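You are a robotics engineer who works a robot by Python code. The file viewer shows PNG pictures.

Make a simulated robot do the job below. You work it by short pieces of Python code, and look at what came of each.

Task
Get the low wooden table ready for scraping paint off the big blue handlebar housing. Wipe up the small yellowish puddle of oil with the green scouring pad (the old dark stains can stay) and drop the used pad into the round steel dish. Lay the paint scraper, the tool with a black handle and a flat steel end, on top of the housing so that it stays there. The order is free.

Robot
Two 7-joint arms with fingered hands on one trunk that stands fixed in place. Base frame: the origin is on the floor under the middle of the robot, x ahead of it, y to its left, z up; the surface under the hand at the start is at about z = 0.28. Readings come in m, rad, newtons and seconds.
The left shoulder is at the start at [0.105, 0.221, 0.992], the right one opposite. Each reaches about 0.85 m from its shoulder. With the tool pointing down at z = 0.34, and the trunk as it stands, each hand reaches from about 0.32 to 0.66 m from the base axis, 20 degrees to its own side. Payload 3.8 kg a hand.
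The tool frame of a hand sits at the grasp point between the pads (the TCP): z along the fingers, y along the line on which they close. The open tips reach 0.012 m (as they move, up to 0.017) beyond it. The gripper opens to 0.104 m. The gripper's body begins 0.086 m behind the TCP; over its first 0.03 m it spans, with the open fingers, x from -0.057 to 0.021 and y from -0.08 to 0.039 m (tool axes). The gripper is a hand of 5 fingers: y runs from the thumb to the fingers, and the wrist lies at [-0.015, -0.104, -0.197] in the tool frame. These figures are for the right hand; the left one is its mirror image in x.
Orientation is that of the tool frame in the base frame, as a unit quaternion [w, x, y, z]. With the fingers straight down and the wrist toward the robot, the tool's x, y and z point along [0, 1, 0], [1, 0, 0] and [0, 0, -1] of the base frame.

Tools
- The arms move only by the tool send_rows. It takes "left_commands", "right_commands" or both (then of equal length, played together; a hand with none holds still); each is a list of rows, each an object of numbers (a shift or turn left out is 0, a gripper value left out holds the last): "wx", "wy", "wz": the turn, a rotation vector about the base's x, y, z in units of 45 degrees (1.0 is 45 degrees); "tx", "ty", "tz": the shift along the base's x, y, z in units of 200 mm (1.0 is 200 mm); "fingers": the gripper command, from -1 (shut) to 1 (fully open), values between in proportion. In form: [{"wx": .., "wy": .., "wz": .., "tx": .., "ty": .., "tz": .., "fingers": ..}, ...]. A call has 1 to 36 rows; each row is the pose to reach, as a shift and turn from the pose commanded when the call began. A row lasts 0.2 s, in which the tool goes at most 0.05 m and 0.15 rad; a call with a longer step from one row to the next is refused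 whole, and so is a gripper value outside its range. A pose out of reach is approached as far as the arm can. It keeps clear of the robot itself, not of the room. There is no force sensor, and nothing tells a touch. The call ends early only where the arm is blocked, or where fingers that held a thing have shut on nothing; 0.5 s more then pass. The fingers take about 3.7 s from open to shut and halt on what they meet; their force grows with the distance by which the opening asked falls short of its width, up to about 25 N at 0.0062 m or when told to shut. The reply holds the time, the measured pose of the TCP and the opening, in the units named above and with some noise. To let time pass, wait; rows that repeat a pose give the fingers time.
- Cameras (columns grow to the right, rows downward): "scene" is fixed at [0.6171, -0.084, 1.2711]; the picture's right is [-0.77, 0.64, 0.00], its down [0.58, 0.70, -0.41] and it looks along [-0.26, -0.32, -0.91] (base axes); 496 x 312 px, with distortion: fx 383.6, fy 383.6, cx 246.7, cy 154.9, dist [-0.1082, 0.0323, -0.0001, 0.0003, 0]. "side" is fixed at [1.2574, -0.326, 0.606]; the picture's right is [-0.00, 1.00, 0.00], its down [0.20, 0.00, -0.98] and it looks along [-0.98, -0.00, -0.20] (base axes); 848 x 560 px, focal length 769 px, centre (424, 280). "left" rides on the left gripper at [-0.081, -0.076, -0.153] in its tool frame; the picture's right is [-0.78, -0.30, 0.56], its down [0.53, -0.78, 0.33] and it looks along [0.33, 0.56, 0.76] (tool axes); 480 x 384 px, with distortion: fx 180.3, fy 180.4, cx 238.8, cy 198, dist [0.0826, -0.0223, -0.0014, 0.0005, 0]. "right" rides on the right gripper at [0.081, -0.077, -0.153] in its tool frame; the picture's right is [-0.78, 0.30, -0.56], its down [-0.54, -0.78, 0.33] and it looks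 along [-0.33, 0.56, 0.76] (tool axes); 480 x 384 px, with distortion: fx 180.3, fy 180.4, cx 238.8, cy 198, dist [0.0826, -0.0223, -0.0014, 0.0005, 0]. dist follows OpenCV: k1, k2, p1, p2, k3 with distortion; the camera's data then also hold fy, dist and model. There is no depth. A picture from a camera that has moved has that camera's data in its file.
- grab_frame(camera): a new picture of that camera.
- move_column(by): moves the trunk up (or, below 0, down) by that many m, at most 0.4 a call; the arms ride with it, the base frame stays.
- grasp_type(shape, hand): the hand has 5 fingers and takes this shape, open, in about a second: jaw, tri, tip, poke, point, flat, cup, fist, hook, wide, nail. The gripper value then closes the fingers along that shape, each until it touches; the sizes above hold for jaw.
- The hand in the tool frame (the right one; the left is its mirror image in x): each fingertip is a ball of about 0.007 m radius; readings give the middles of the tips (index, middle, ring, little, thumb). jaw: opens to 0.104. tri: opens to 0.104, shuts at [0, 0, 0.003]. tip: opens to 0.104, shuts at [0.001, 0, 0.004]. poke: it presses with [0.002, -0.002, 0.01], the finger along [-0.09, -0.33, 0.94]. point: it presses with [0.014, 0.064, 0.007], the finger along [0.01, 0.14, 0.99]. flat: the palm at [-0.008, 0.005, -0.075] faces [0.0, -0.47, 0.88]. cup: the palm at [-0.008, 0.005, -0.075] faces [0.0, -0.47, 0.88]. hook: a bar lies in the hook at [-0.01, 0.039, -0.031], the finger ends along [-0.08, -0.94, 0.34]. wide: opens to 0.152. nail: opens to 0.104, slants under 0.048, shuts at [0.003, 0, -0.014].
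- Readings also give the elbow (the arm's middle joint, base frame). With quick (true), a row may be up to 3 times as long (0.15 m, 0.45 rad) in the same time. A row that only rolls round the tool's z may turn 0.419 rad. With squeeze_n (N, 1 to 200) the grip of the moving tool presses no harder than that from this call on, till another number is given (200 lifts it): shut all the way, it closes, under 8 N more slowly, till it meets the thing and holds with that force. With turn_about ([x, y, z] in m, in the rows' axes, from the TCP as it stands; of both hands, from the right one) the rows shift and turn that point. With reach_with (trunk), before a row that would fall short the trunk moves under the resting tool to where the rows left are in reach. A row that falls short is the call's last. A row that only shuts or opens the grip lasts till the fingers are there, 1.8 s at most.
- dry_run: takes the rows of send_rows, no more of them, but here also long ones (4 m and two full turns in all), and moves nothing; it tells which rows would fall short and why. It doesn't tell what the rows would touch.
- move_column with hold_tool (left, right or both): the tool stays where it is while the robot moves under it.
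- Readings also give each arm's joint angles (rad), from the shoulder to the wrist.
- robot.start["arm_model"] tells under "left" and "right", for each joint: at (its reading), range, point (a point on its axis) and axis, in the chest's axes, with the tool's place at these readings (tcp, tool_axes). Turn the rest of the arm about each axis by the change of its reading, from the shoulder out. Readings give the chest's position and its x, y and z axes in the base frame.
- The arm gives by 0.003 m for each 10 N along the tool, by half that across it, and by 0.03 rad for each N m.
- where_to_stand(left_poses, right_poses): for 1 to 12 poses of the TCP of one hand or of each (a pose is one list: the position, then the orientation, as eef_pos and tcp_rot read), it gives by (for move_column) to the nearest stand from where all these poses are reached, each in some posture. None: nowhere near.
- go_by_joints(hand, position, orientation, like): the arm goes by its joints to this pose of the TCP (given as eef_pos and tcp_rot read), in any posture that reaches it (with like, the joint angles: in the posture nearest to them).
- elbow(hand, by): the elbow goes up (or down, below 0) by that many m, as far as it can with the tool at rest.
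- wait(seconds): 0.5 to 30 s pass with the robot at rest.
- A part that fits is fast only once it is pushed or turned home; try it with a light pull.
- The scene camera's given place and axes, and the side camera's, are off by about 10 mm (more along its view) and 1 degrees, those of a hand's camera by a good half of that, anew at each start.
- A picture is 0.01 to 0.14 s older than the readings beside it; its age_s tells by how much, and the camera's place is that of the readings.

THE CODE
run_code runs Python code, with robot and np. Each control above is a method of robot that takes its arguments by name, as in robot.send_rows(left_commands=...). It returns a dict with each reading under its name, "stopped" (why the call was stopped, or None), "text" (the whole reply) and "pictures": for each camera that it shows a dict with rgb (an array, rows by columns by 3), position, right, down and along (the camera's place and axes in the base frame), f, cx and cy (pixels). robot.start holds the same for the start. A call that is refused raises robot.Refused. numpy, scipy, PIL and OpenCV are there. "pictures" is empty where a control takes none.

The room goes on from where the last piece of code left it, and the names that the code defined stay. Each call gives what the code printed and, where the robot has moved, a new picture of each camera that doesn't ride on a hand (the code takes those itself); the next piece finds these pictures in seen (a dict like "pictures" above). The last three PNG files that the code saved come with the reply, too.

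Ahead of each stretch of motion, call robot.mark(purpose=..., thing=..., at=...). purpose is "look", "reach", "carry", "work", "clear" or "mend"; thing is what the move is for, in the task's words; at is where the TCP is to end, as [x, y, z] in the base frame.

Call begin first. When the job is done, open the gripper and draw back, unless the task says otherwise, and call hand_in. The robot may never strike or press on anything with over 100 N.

Request:
begin()

```text
The code runs in /workdir/runs/start0.
time_s: 0.0
left_eef_pos: [0.3614, -0.0441, 0.6195]
left_tcp_rot: [0.0, 0.707, 0.707, 0.0]
left_gripper_width: 0.1034
left_shape: jaw
left_fingertips: [[-0.0059, 0.0575, 0.0031], [0.0117, 0.0592, 0.0042], [0.0284, 0.0595, -0.0002], [0.0422, 0.0568, -0.0191], [-0.0004, -0.0589, 0.002]]
left_joint angles: [0.229, 0.105, -1.0, 2.178, -0.571, -1.623, 0.845]
left_elbow: [0.0903, 0.2271, 0.7002]
right_eef_pos: [0.2652, -0.3392, 0.5855]
right_tcp_rot: [-0.001, 0.706, 0.708, -0.001]
right_gripper_width: 0.1037
right_shape: jaw
right_fingertips: [[0.006, 0.0579, 0.0029], [-0.0111, 0.0589, 0.004], [-0.0275, 0.0591, -0.0004], [-0.0431, 0.0568, -0.019], [-0.0004, -0.0591, 0.0019]]
right_joint angles: [-1.002, 0.415, 0.524, 2.501, 0.583, -0.607, 0.086]
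right_elbow: [-0.1441, -0.3532, 0.9108]
trunk travel left (down, up): [-0.093, 0.364]
chest position: [0.0673, -0.0006, 1.006]
chest axes: [[0.9415, 0.0004, -0.337], [-0.0004, 1.0, 0.0001], [0.337, 0.0001, 0.9415]]
at 0 s; pictures: scene, side
```

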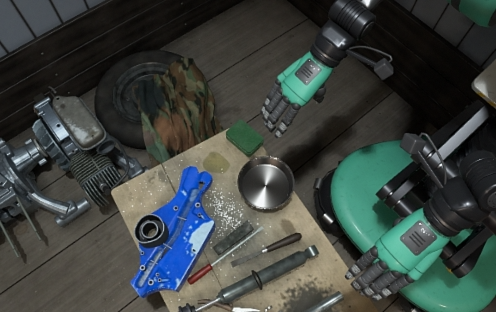

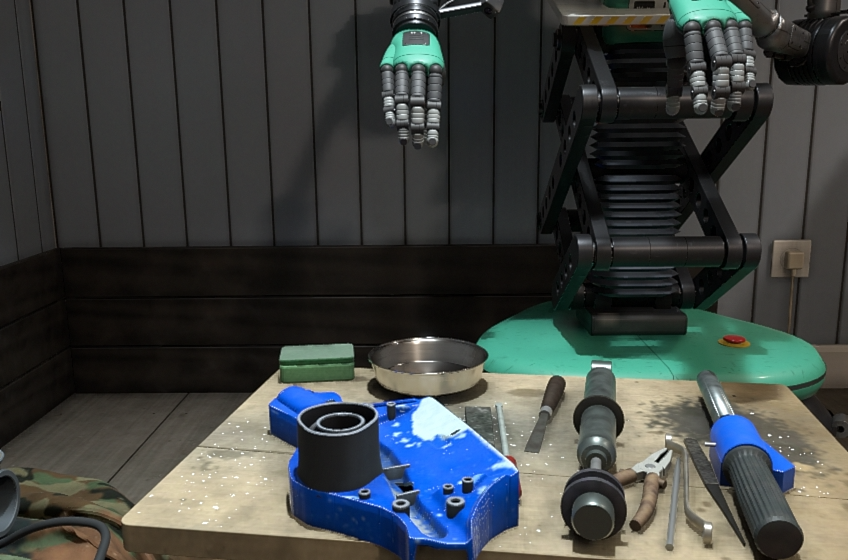

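```python
from PIL import Image
import cv2
print(robot.start.keys())
for k,v in robot.start.items():
    if k not in('pictures',): print(k, v)
P={}
for c in ['scene','side','left','right']:
    r=robot.grab_frame(camera=c)
    P[c]=r['pictures'][c]
    print(c,{k:v for k,v in P[c].items() if k!='rgb'})
def save(img,name,s=1,box=None):
    im=Image.fromarray(np.asarray(img).astype(np.uint8))
    if box: im=im.crop(box)
    im=im.resize((int(im.width*s),int(im.height*s)),Image.BICUBIC); im.save(name)
save(P['scene']['rgb'],'a.png',5,(100,110,370,312))
save(P['left']['rgb'],'b.png',2.5)
save(P['right']['rgb'],'c.png',2.5)
```

```text
dict_keys(['stopped', 'text', 'time_s', 'left_eef_pos', 'left_tcp_rot', 'left_gripper_width', 'left_shape', 'left_fingertips', 'left_joint angles', 'left_elbow', 'right_eef_pos', 'right_tcp_rot', 'right_gripper_width', 'right_shape', 'right_fingertips', 'right_joint angles', 'right_elbow', 'trunk travel left (down, up)', 'chest position', 'chest axes', 'pictures', 'arm_model'])
stopped None
text time_s: 0.0
left_eef_pos: [0.3614, -0.0441, 0.6195]
left_tcp_rot: [0.0, 0.707, 0.707, 0.0]
left_gripper_width: 0.1034
left_shape: jaw
left_fingertips: [[-0.0059, 0.0575, 0.0031], [0.0117, 0.0592, 0.0042], [0.0284, 0.0595, -0.0002], [0.0422, 0.0568, -0.0191], [-0.0004, -0.0589, 0.002]]
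left_joint angles: [0.229, 0.105, -1.0, 2.178, -0.571, -1.623, 0.845]
left_elbow: [0.0903, 0.2271, 0.7002]
right_eef_pos: [0.2652, -0.3392, 0.5855]
right_tcp_rot: [-0.001, 0.706, 0.708, -0.001]
right_gripper_width: 0.1037
right_shape: jaw
right_fingertips: [[0.006, 0.0579, 0.0029], [-0.0111, 0.0589, 0.004], [-0.0275, 0.0591, -0.0004], [-0.0431, 0.0568, -0.019], [-0.0004, -0.0591, 0.0019]]
right_joint angles: [-1.002, 0.415, 0.524, 2.501, 0.583, -0.607, 0.086]
right_elbow: [-0.1441, -0.3532, 0.9108]
trunk travel left (down, up): [-0.093, 0.364]
chest position: [0.0673, -0.0006, 1.006]
chest axes: [[0.9415, 0.0004, -0.337], [-0.0004, 1.0, 0.0001], [0.337, 0.0001, 0.9415]]
time_s 0.0
left_eef_pos [0.3614, -0.0441, 0.6195]
left_tcp_rot [0.0, 0.707, 0.707, 0.0]
left_gripper_width 0.1034
left_shape jaw
left_fingertips [[-0.0059, 0.0575, 0.0031], [0.0117, 0.0592, 0.0042], [0.0284, 0.0595, -0.0002], [0.0422, 0.0568, -0.0191], [-0.0004, -0.0589, 0.002]]
left_joint angles [0.229, 0.105, -1.0, 2.178, -0.571, -1.623, 0.845]
left_elbow [0.0903, 0.2271, 0.7002]
right_eef_pos [0.2652, -0.3392, 0.5855]
right_tcp_rot [-0.001, 0.706, 0.708, -0.001]
right_gripper_width 0.1037
right_shape jaw
right_fingertips [[0.006, 0.0579, 0.0029], [-0.0111, 0.0589, 0.004], [-0.0275, 0.0591, -0.0004], [-0.0431, 0.0568, -0.019], [-0.0004, -0.0591, 0.0019]]
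right_joint angles [-1.002, 0.415, 0.524, 2.501, 0.583, -0.607, 0.086]
right_elbow [-0.1441, -0.3532, 0.9108]
trunk travel left (down, up) [-0.093, 0.364]
chest position [0.0673, -0.0006, 1.006]
chest axes [[0.9415, 0.0004, -0.337], [-0.0004, 1.0, 0.0001], [0.337, 0.0001, 0.9415]]
arm_model {'left': {'at': [0.22899, 0.10437, -0.99972, 2.17765, -0.57055, -1.62385, 0.84474], 'range': [[-1.15192, 2.96706], [-0.40143, 2.56563], [-2.56563, 2.56563], [0.03491, 2.51327], [-2.86234, 2.86234], [-2.00713, 2.00713], [-3.00197, 3.00197]], 'point': [[0.0398, 0.1522, 0.0002], [0.0398, 0.2212, 0.0002], [0.0596, 0.2303, -0.0847], [0.1219, 0.2268, -0.2815], [0.1702, 0.1369, -0.2432], [0.2415, -0.0297, -0.1132], [0.2875, -0.0296, -0.1433]], 'axis': [[0.0, -1.0, 0.0001], [0.9739, 0.0, 0.2271], [-0.2259, -0.104, 0.9686], [-0.8065, -0.5377, -0.2458], [-0.3199, 0.7466, -0.5832], [-0.4103, -0.6641, -0.6251], [-0.8358, -0.0004, 0.549]], 'slides': [False, False, False, False, False, False, False], 'tcp': [0.4064, -0.0446, -0.2636], 'tool_axes': [[-0.0004, 1.0, 0.0], [0.9415, 0.0004, 0.3371], [0.3371, 0.0002, -0.9415]]}, 'right': {'at': [-1.00252, 0.41539, 0.52308, 2.50053, 0.58277, -0.60703, 0.08552], 'range': [[-1.15192, 2.96706], [-0.40143, 2.56563], [-2.56563, 2.56563], [0.03491, 2.51327], [-2.86234, 2.86234], [-2.00713, 2.00713], [-3.00197, 3.00197]], 'point': [[0.0398, -0.152, 0.0002], [0.0398, -0.221, 0.0002], [-0.0278, -0.2564, -0.0429], [-0.1666, -0.3524, -0.162], [-0.0604, -0.3651, -0.183], [0.1623, -0.3539, -0.1779], [0.2083, -0.3539, -0.2081]], 'axis': [[0.0, -1.0, 0.0001], [-0.5384, 0.0001, 0.8427], [-0.7711, -0.4035, -0.4926], [0.0256, -0.7926, 0.6092], [0.9985, 0.05, 0.0231], [0.0482, -0.9962, 0.0725], [0.8353, 0.0004, -0.5498]], 'slides': [False, False, False, False, False, False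, False], 'tcp': [0.327, -0.3389, -0.3285], 'tool_axes': [[-0.0012, 1.0, -0.0011], [0.9418, 0.0015, 0.3363], [0.3363, -0.0006, -0.9418]]}}
scene {'position': array([ 0.6171, -0.084 ,  1.2711]), 'right': array([-0.7683,  0.6401,  0.    ]), 'down': array([ 0.5832,  0.7   , -0.4122]), 'along': array([-0.2639, -0.3167, -0.9111]), 'f': 383.6, 'cx': 246.7, 'cy': 154.9, 'fy': 383.6, 'dist': array([-1.082e-01,  3.230e-02, -1.000e-04,  3.000e-04,  0.000e+00]), 'model': 'radial', 'age_s': 0.015}
side {'position': array([ 1.2574, -0.326 ,  0.606 ]), 'right': array([-0.0042,  1.    ,  0.    ]), 'down': array([ 1.958e-01,  8.000e-04, -9.806e-01]), 'along': array([-0.9806, -0.0041, -0.1958]), 'f': 769.3, 'cx': 424.0, 'cy': 280.0, 'age_s': 0.032}
left {'position': array([ 0.2849, -0.1258,  0.7729]), 'right': array([-0.2967, -0.7758, -0.5569]), 'down': array([-0.778 ,  0.5346, -0.3302]), 'along': array([ 0.5539,  0.3353, -0.7621]), 'f': 180.3, 'cx': 238.8, 'cy': 198.0, 'fy': 180.4, 'dist': array([ 0.0826, -0.0223, -0.0014,  0.0005,  0.    ]), 'model': 'radial', 'age_s': 0.02}
right {'position': array([ 0.1881, -0.258 ,  0.7385]), 'right': array([ 0.2991, -0.7748,  0.5571]), 'down': array([-0.776 , -0.5372, -0.3304]), 'along': array([ 0.5552, -0.3334, -0.7619]), 'f': 180.3, 'cx': 238.8, 'cy': 198.0, 'fy': 180.4, 'dist': array([ 0.0826, -0.0223, -0.0014,  0.0005,  0.    ]), 'model': 'radial', 'age_s': 0.033}
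at 0 s; pictures: a.png, b.png, c.png
```

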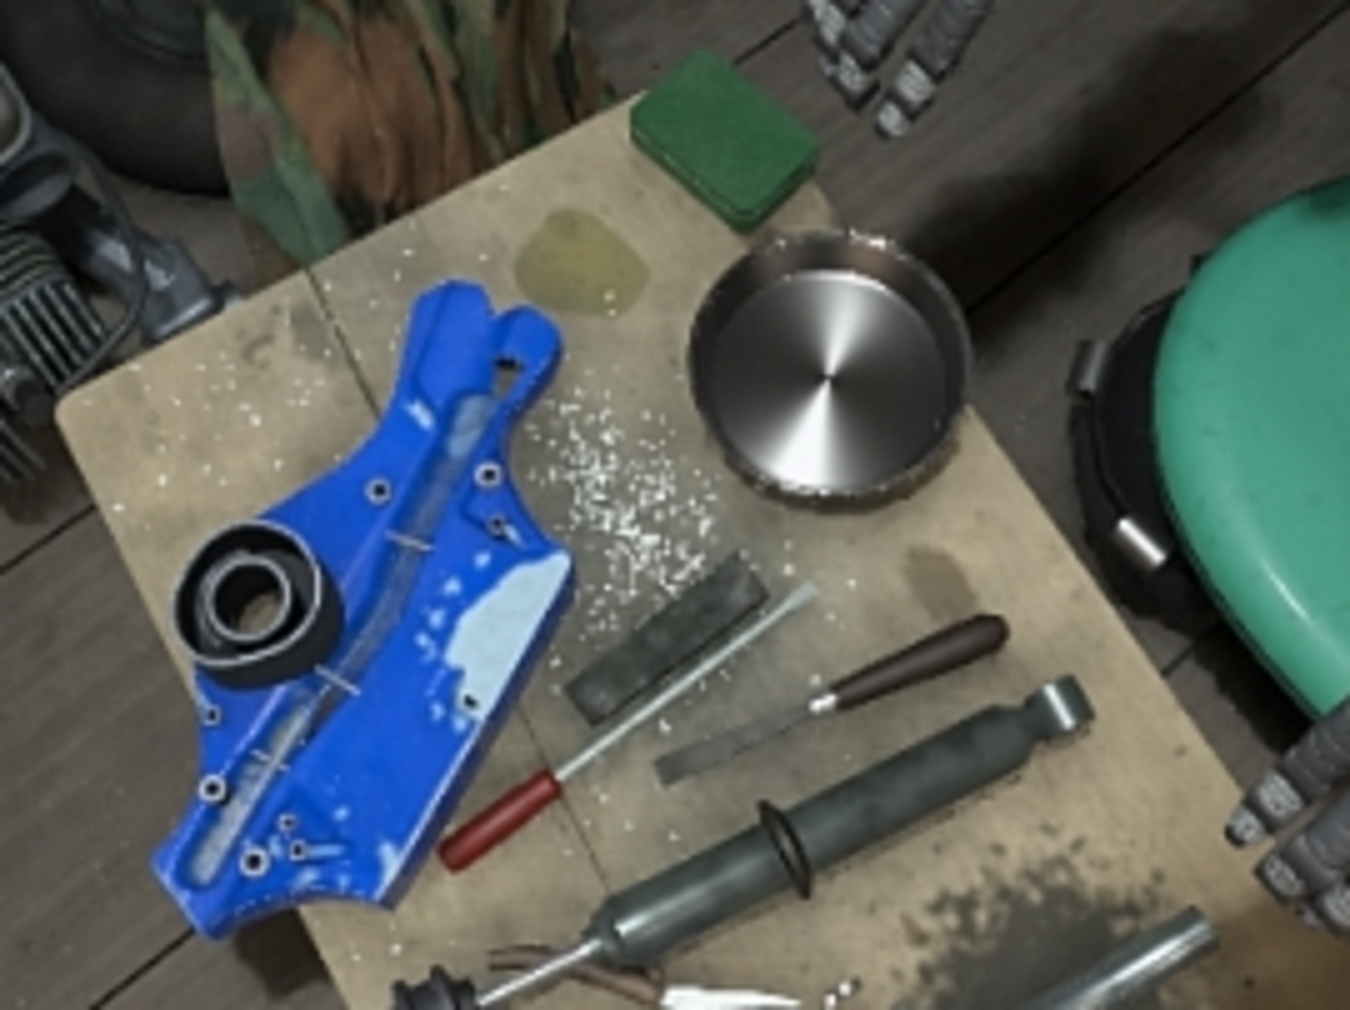

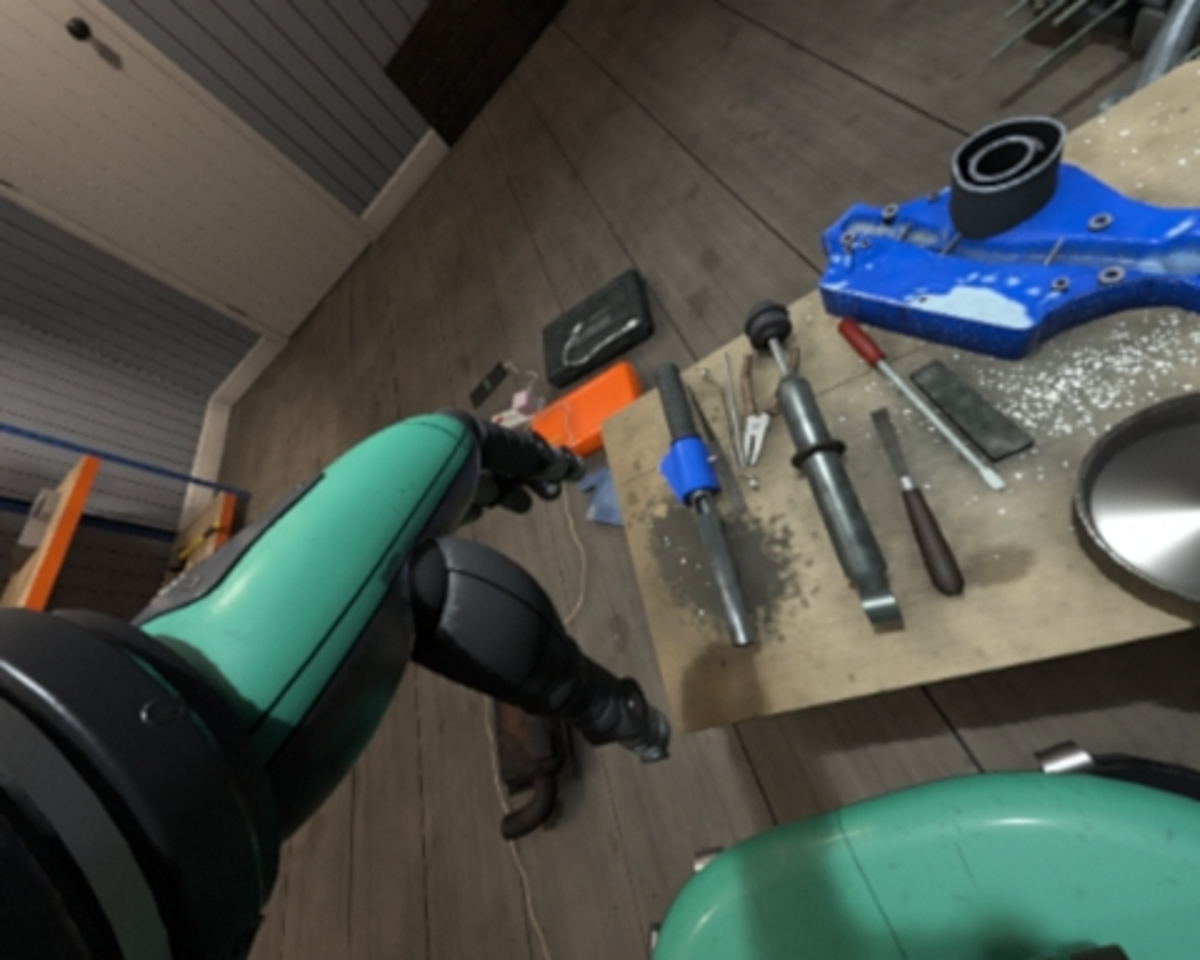

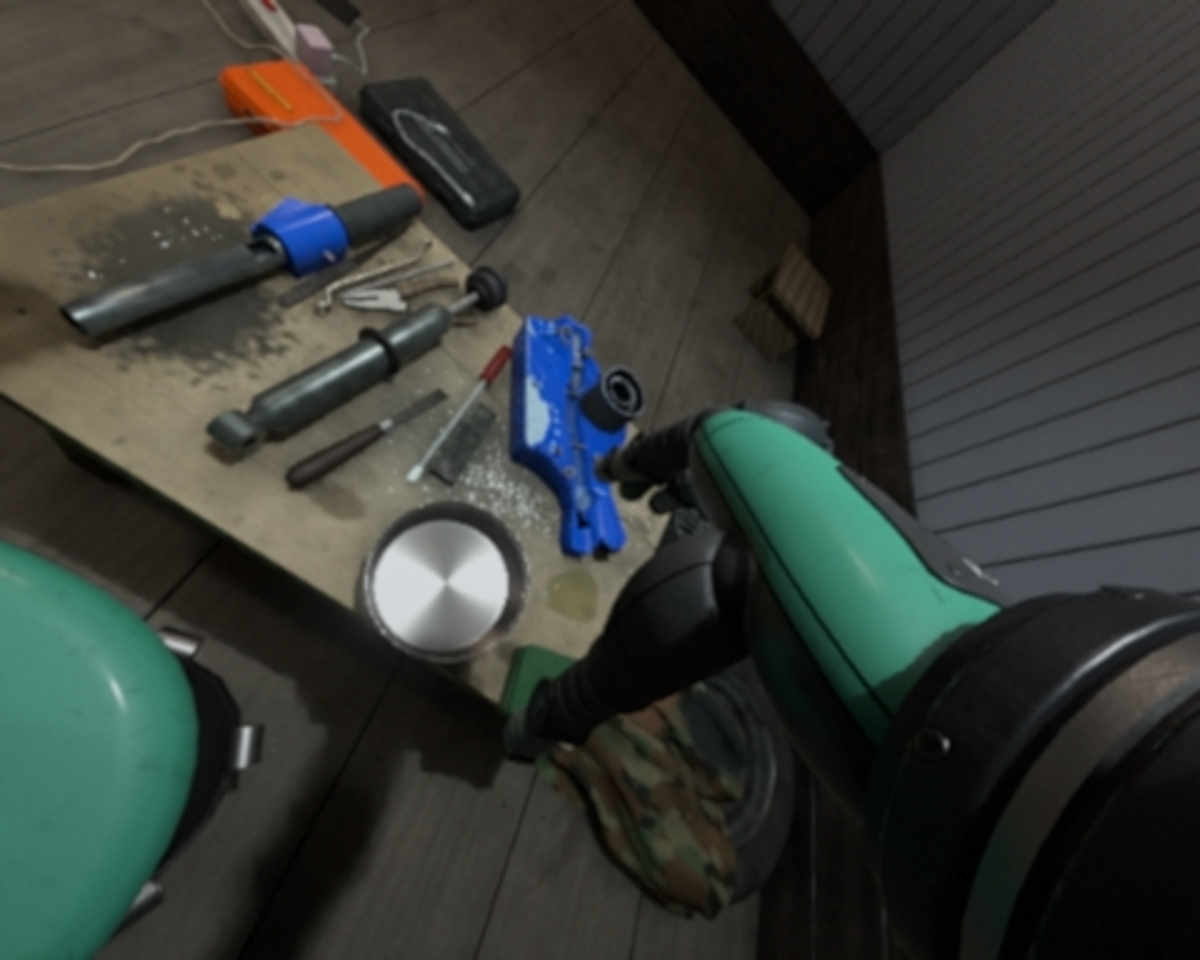

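```python
def avg(c,n=6):
    a=[]
    for i in range(n):
        p=robot.grab_frame(camera=c)['pictures'][c]; a.append(p['rgb'].astype(float))
    p=dict(p); p['rgb']=np.mean(a,0); return p
P={c:avg(c) for c in ['scene','side','left','right']}
P0=P
save(P['side']['rgb'],'a.png',4,(250,320,600,560))
save(P['scene']['rgb'],'b.png',10,(180,110,310,220))
save(P['right']['rgb'],'c.png',6,(90,110,280,310))
```

```text
at 0 s; pictures: a.png, b.png, c.png
```

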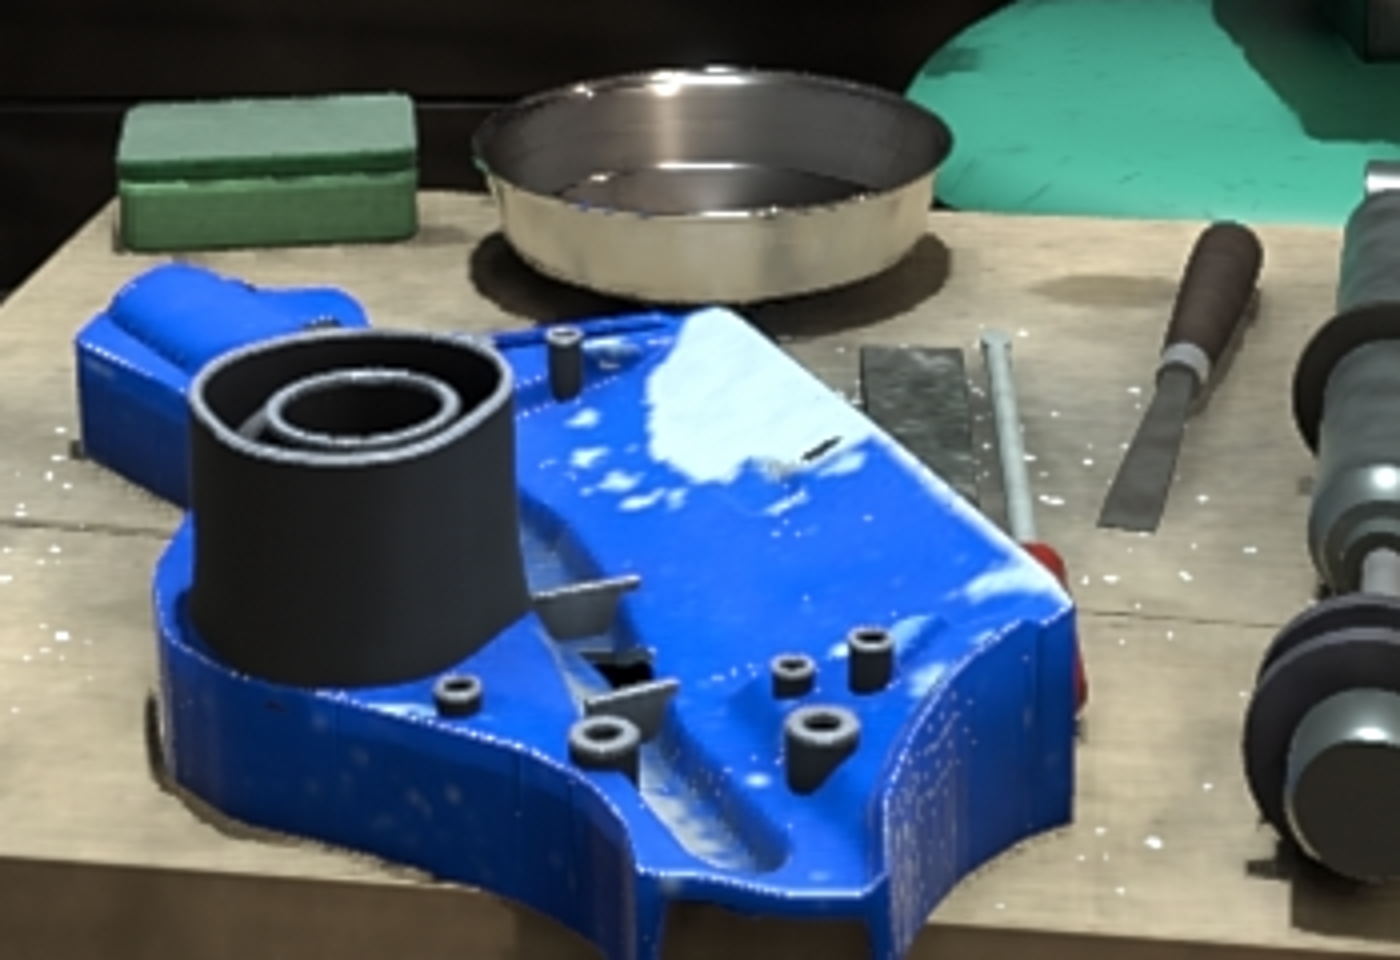

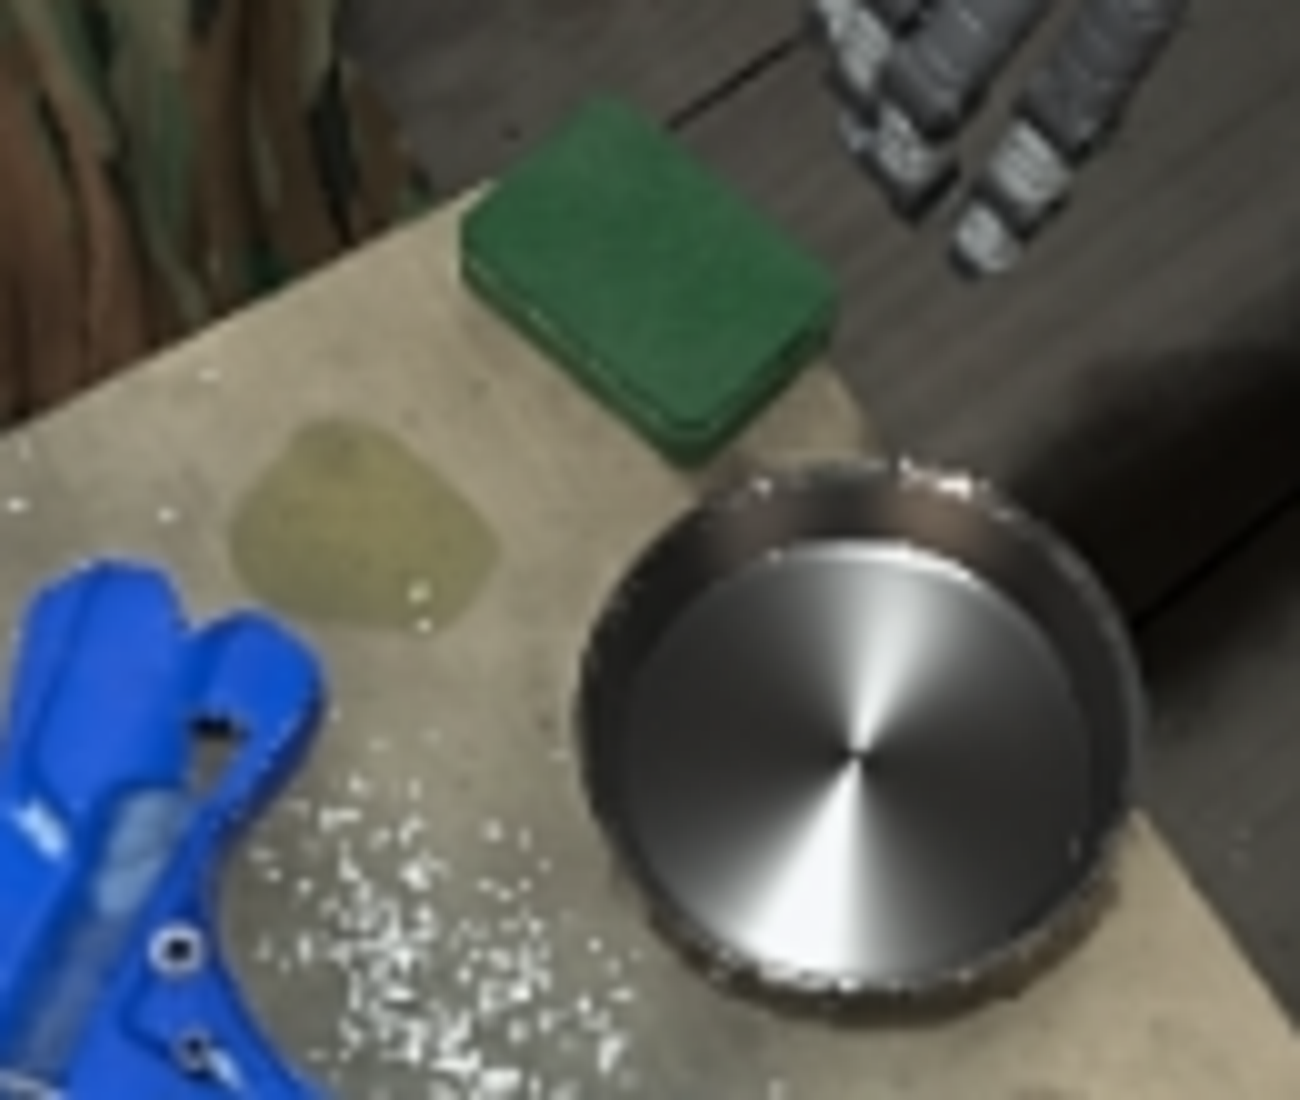

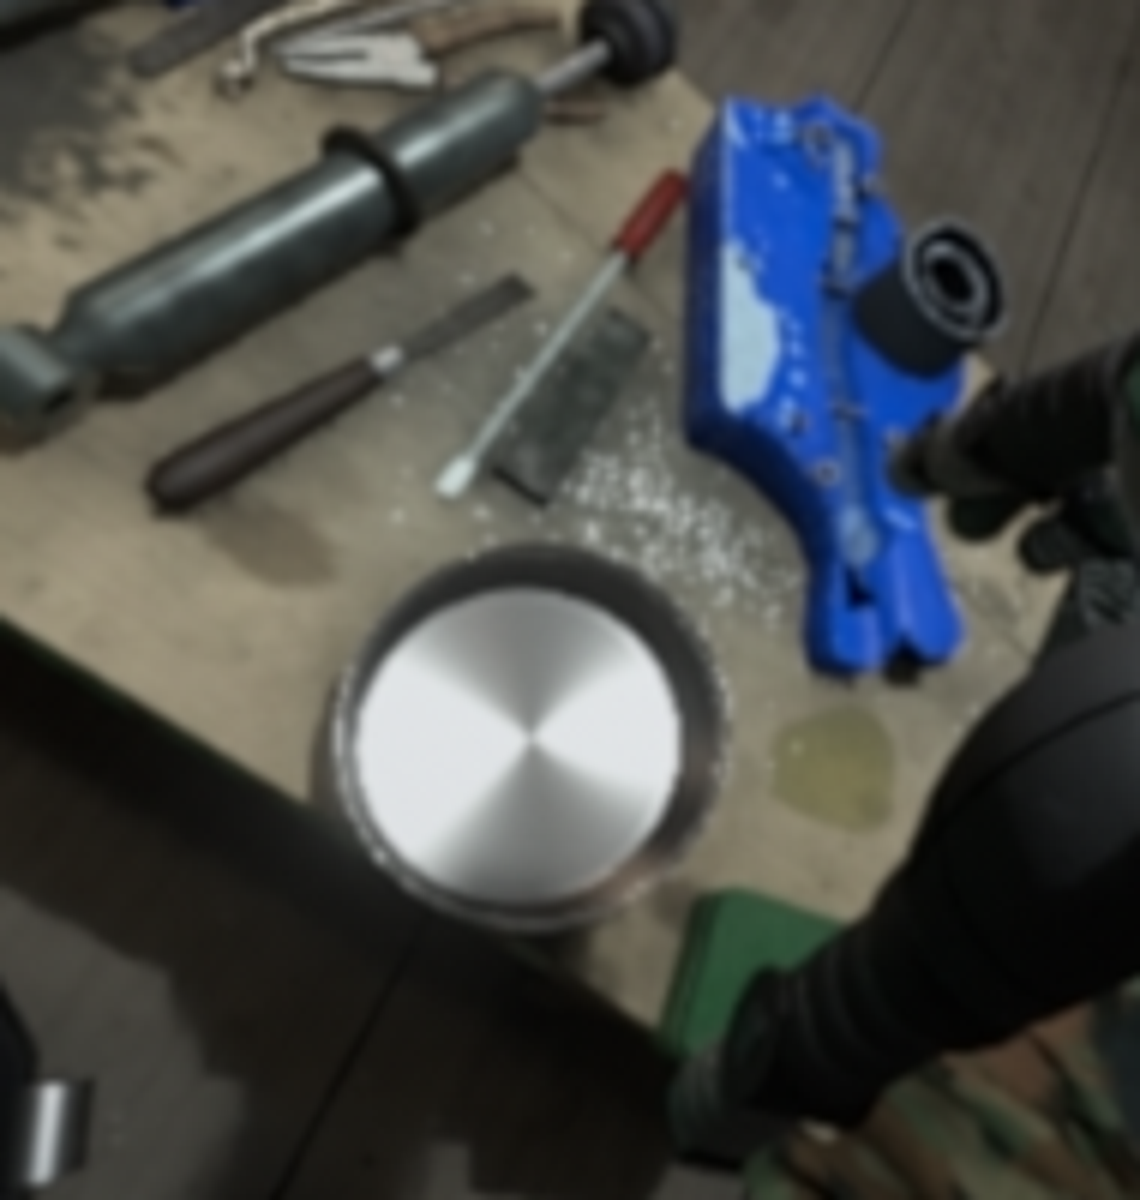

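```python
save(P['scene']['rgb'],'a.png',7,(125,180,325,312))
save(P['left']['rgb'],'b.png',7,(290,30,480,200))
save(P['left']['rgb'],'c.png',6,(230,130,480,310))
```

```text
at 0 s; pictures: a.png, b.png, c.png
```

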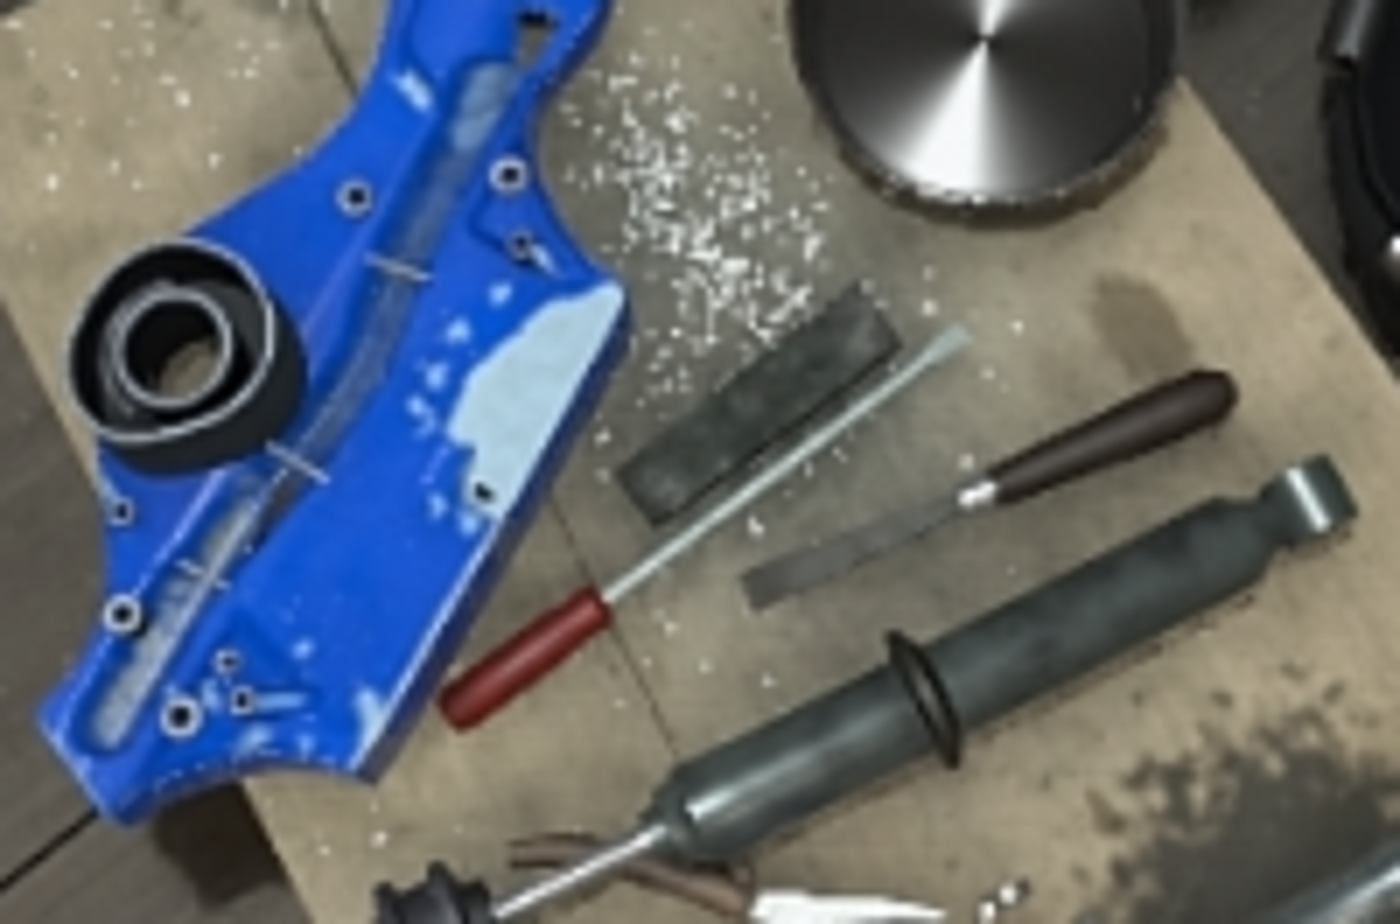

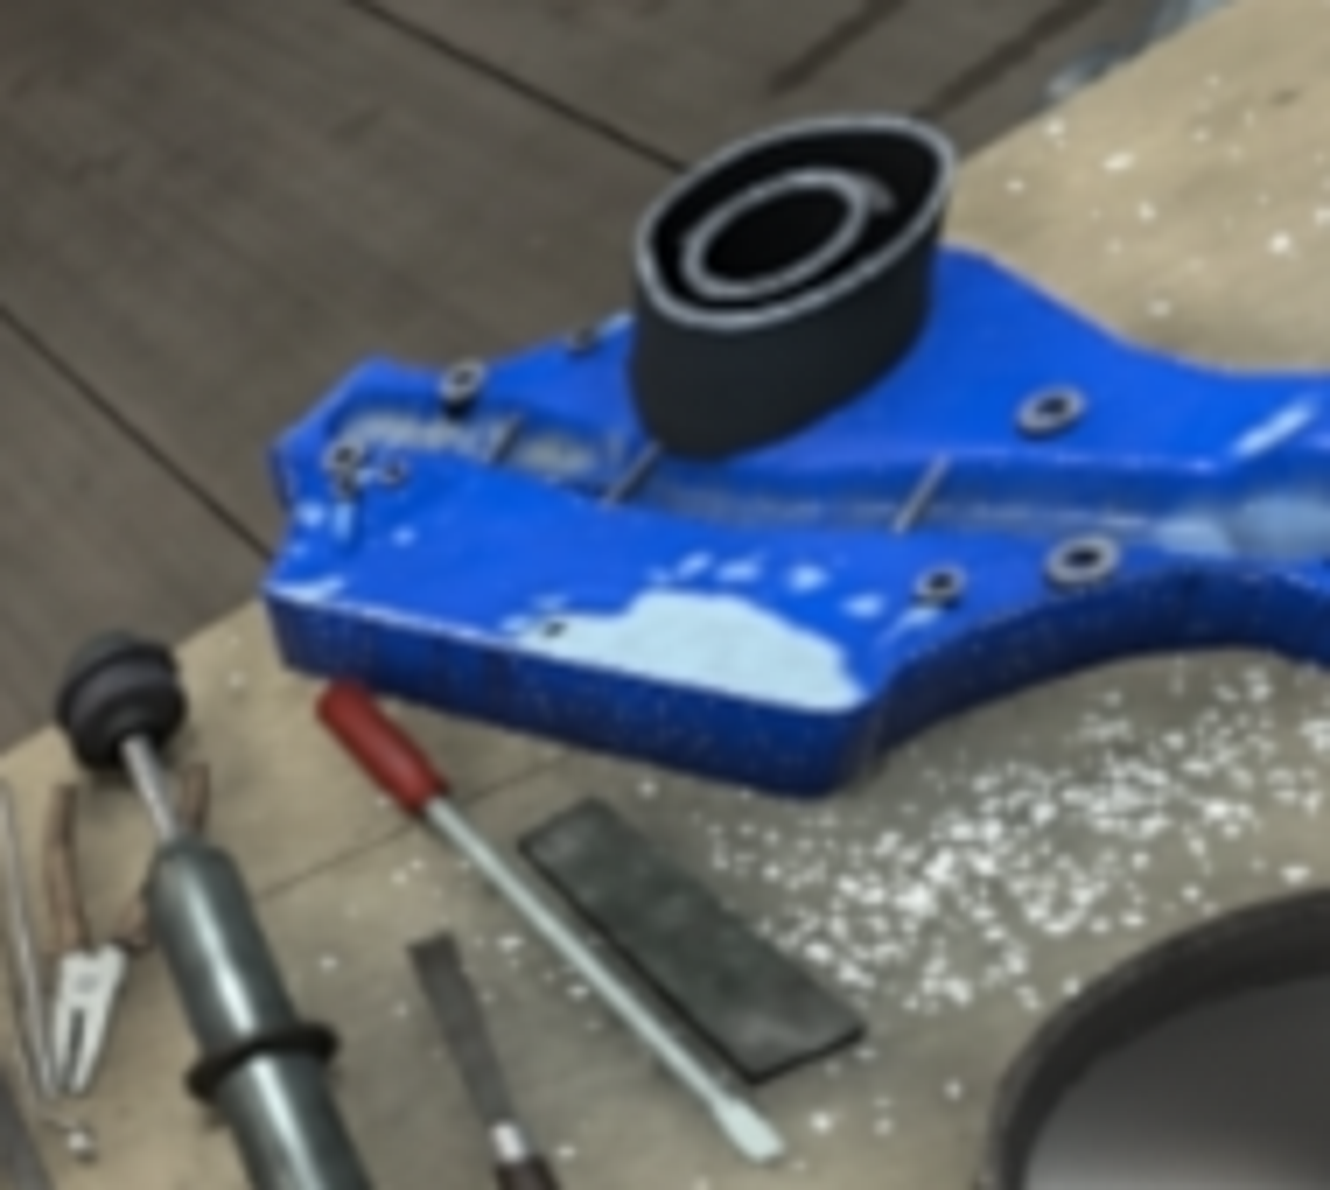

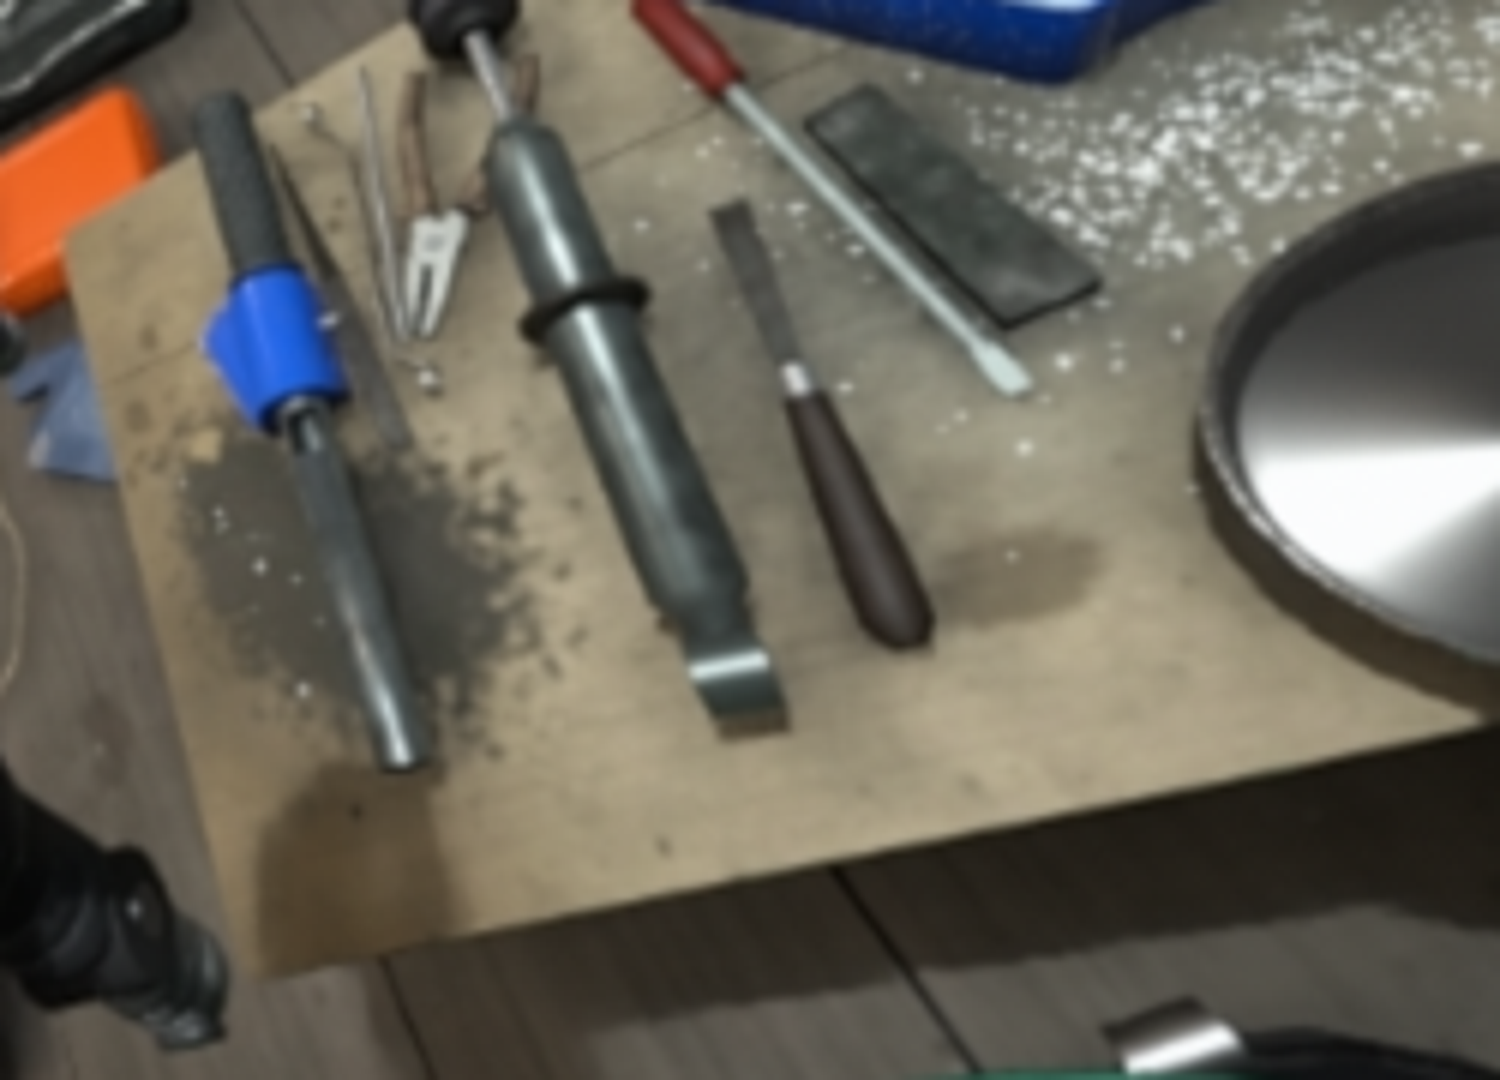

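```python
from scipy.spatial.transform import Rotation as Rot
from scipy.optimize import least_squares
def camR(p): return np.array([p['right'],p['down'],p['along']],float)
def proj(p,X,d=None):
    X=np.atleast_2d(X).astype(float); R=camR(p); c=np.array(p['position'],float)
    Y=(X-c)@R.T
    if d is not None: Y=Rot.from_rotvec(d[3:6]).apply(Y-d[:3])
    x=Y[:,0]/Y[:,2]; y=Y[:,1]/Y[:,2]
    k=p.get('dist',np.zeros(5)); r2=x*x+y*y; g=1+k[0]*r2+k[1]*r2**2+k[4]*r2**3
    xd=x*g+2*k[2]*x*y+k[3]*(r2+2*x*x); yd=y*g+k[2]*(r2+2*y*y)+2*k[3]*x*y
    return np.c_[p['f']*xd+p['cx'],p.get('fy',p['f'])*yd+p['cy']]
def ray(p,uv,d=None):
    K=np.array([[p['f'],0,p['cx']],[0,p.get('fy',p['f']),p['cy']],[0,0,1]])
    n=cv2.undistortPointsIter(np.array([[uv]],float),K,np.array(p.get('dist',np.zeros(5))),None,None,(3,100,1e-9))[0,0]
    v=np.array([n[0],n[1],1.]); R=camR(p); c=np.array(p['position'],float)
    if d is not None:
        v=Rot.from_rotvec(d[3:6]).inv().apply(v); c=c+R.T@d[:3]
    v=R.T@v; return c,v/np.linalg.norm(v)
def onz(p,uv,z,d=None):
    c,v=ray(p,uv,d); return c+v*(z-c[2])/v[2]
def tri(rs):
    A=np.zeros((3,3));b=np.zeros(3)
    for c,v in rs:
        M=np.eye(3)-np.outer(v,v);A+=M;b+=M@c
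    return np.linalg.solve(A,b)
sA=lambda x,y:('scene',(125+x/7,180+y/7)); sB=lambda x,y:('scene',(180+x/10,110+y/10))
sd=lambda x,y:('side',(250+x/4,320+y/4)); lB=lambda x,y:('left',(290+x/7,30+y/7)); lC=lambda x,y:('left',(230+x/6,130+y/6)); rr=lambda x,y:('right',(90+x/6,110+y/6))
obs={
'blade1':[sA(740,577),sd(1099,525),lC(748,201),rr(533,292)],
'blade2':[sA(755,609),sd(1156,530),lC(710,212),rr(515,272)],
'ferr':[sA(978,494),sd(1183,364),lC(796,378),rr(386,360)],
'sdtip':[sA(968,332),sd(993,334),lC(1022,391),rr(445,495)],
'file1':[sA(862,281),sd(862,348),lC(1100,281),rr(543,500)],
'file2':[sA(901,342),sd(963,349),lC(1007,321),rr(492,466)],
'file3':[sA(615,470),lC(868,84),rr(651,335)],
'ring':[sA(173,347),sd(362,406),lB(775,234),rr(950,280)],
'b1':[sA(181,715),sd(822,722),lB(344,457),rr(818,140)],
'b2':[sA(122,613),sd(605,735),lB(461,379)],
'b3':[sA(120,511),sd(458,686),lB(581,339)],
'b4':[sA(228,661),sd(792,664),lB(392,472)],
'b5':[sA(241,700),sd(870,638)],
'b6':[sA(520,244),sd(564,334),lB(941,583),rr(800,419)],
'b7':[sA(510,174),lB(1083,559),rr(826,471)],
'b8':[sA(356,197),lB(1051,410)],
'hole':[sA(483,493),sd(822,449),lB(552,629),rr(748,263)],
'dish':[sB(858,756),rr(533,738)],
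'fl1':[sA(1018,326),lC(1024,447),rr(398,515)],
'fl2':[sA(768,681),lC(641,225),sd(1250,550)],
'fl3':[sA(380,838),lB(236,679),sd(1153,843)],
'fl4':[sB(420,592),rr(796,746)],
}
cams=['scene','side','left','right']
names=list(obs)
X0=np.array([tri([ray(P0[c],uv) for c,uv in obs[n]]) for n in names])
sig={'scene':np.r_[.007,.007,.012,[.012]*3],'side':np.r_[.007,.007,.012,[.012]*3],'left':np.r_[.004,.004,.006,[.007]*3],'right':np.r_[.004,.004,.006,[.007]*3]}
def res(v):
    D={c:v[6*i:6*i+6] for i,c in enumerate(cams)}; X=v[24:].reshape(-1,3); r=[]
    for n,x in zip(names,X):
        for c,uv in obs[n]: r+=list((proj(P0[c],x,D[c])[0]-uv)/0.4)
    for c in cams: r+=list(D[c]/sig[c])
    return np.array(r)
s=least_squares(res,np.r_[np.zeros(24),X0.ravel()],loss='soft_l1')
D={c:s.x[6*i:6*i+6] for i,c in enumerate(cams)}; X=dict(zip(names,s.x[24:].reshape(-1,3)))
np.set_printoptions(precision=4,suppress=True,linewidth=150)
print(D)
for n,x0 in zip(names,X0): print(n,X[n],x0,[round(float(np.linalg.norm(proj(P0[c],X[n],D[c])[0]-uv)),1) for c,uv in obs[n]])
def q2R(q): return Rot.from_quat([q[1],q[2],q[3],q[0]])
def tips(st,h): return q2R(st[h+'_tcp_rot']).apply(st[h+'_fingertips'])+np.array(st[h+'_eef_pos'])
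from PIL import ImageDraw
def over(p,d,pts,name,s,box,r=3):
    im=Image.fromarray(np.asarray(p['rgb']).astype(np.uint8)).crop(box); im=im.resize((int(im.width*s),int(im.height*s)),Image.BICUBIC)
    dr=ImageDraw.Draw(im)
    for u,v in proj(p,pts,d):
        x=(u-box[0])*s;y=(v-box[1])*s; dr.ellipse([x-r,y-r,x+r,y+r],outline=(255,0,0))
    im.save(name)
T=np.r_[tips(robot.start,'left'),tips(robot.start,'right')]
over(P0['side'],D['side'],T,'a.png',3.5,(360,30,780,170))
over(P0['scene'],D['scene'],T,'b.png',5,(240,70,440,312))
```

```text
{'scene': array([ 0.002 , -0.0018,  0.0174, -0.0179, -0.0017,  0.0133]), 'side': array([-0.0048,  0.0065, -0.001 ,  0.0051,  0.0086, -0.006 ]), 'left': array([-0.001 ,  0.0007,  0.0007,  0.0038,  0.0027,  0.0003]), 'right': array([ 0.0012, -0.0017, -0.0036, -0.0043, -0.0052, -0.0108])}
blade1 [ 0.5301 -0.2395  0.2726] [ 0.5339 -0.2335  0.2751] [0.4, 0.1, 0.4, 0.5]
blade2 [ 0.5339 -0.226   0.273 ] [ 0.5377 -0.2208  0.2754] [0.3, 0.3, 0.3, 0.1]
ferr [ 0.4479 -0.2069  0.2838] [ 0.4514 -0.2011  0.2871] [0.4, 0.1, 0.2, 0.2]
sdtip [ 0.4096 -0.2565  0.2782] [ 0.4128 -0.2502  0.2826] [0.3, 0.0, 0.0, 0.4]
file1 [ 0.4301 -0.2949  0.2819] [ 0.4326 -0.2879  0.2868] [0.5, 0.5, 0.3, 0.9]
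file2 [ 0.432  -0.2671  0.2822] [ 0.4351 -0.261   0.2864] [0.3, 0.2, 0.3, 0.4]
file3 [ 0.5432 -0.2957  0.2813] [ 0.5595 -0.299   0.2504] [0.3, 0.2, 0.2]
ring [ 0.6415 -0.4111  0.3502] [ 0.6443 -0.4059  0.3528] [0.1, 0.1, 0.3, 0.1]
b1 [ 0.7117 -0.3149  0.3135] [ 0.7158 -0.311   0.3138] [0.2, 0.1, 0.3, 1.3]
b2 [ 0.7099 -0.357   0.31  ] [ 0.7176 -0.3505  0.3192] [0.2, 0.1, 0.2]
b3 [ 0.6904 -0.3872  0.3103] [ 0.6976 -0.38    0.3193] [0.1, 0.1, 0.3]
b4 [ 0.6894 -0.3202  0.3145] [ 0.6976 -0.3134  0.3234] [0.1, 0.1, 0.3]
b5 [ 0.6925 -0.3048  0.3216] [ 0.7121 -0.2928  0.3415] [0.1, 0.0]
b6 [ 0.5229 -0.3747  0.3214] [ 0.5252 -0.3685  0.3251] [0.2, 0.0, 0.1, 0.1]
b7 [ 0.5097 -0.4002  0.3146] [ 0.5218 -0.4062  0.2915] [0.0, 0.1, 0.1]
b8 [ 0.5587 -0.4305  0.3095] [ 0.5722 -0.4358  0.2919] [0.1, 0.0]
hole [ 0.587  -0.3114  0.3173] [ 0.5909 -0.3069  0.3205] [0.2, 0.1, 0.1, 1.5]
dish [ 0.3316 -0.3389  0.2846] [ 0.3387 -0.3406  0.2409] [0.1, 0.1]
fl1 [ 0.3934 -0.2463  0.2729] [ 0.4028 -0.2473  0.2363] [0.2, 0.2, 0.2]
fl2 [ 0.5458 -0.204   0.2729] [ 0.5549 -0.1965  0.2827] [0.1, 0.1, 0.0]
fl3 [ 0.6853 -0.2467  0.2729] [ 0.6944 -0.2405  0.2824] [0.1, 0.2, 0.0]
fl4 [ 0.3912 -0.4565  0.2717] [ 0.4007 -0.4625  0.2367] [0.1, 0.2]
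at 0 s; pictures: a.png, b.png
```

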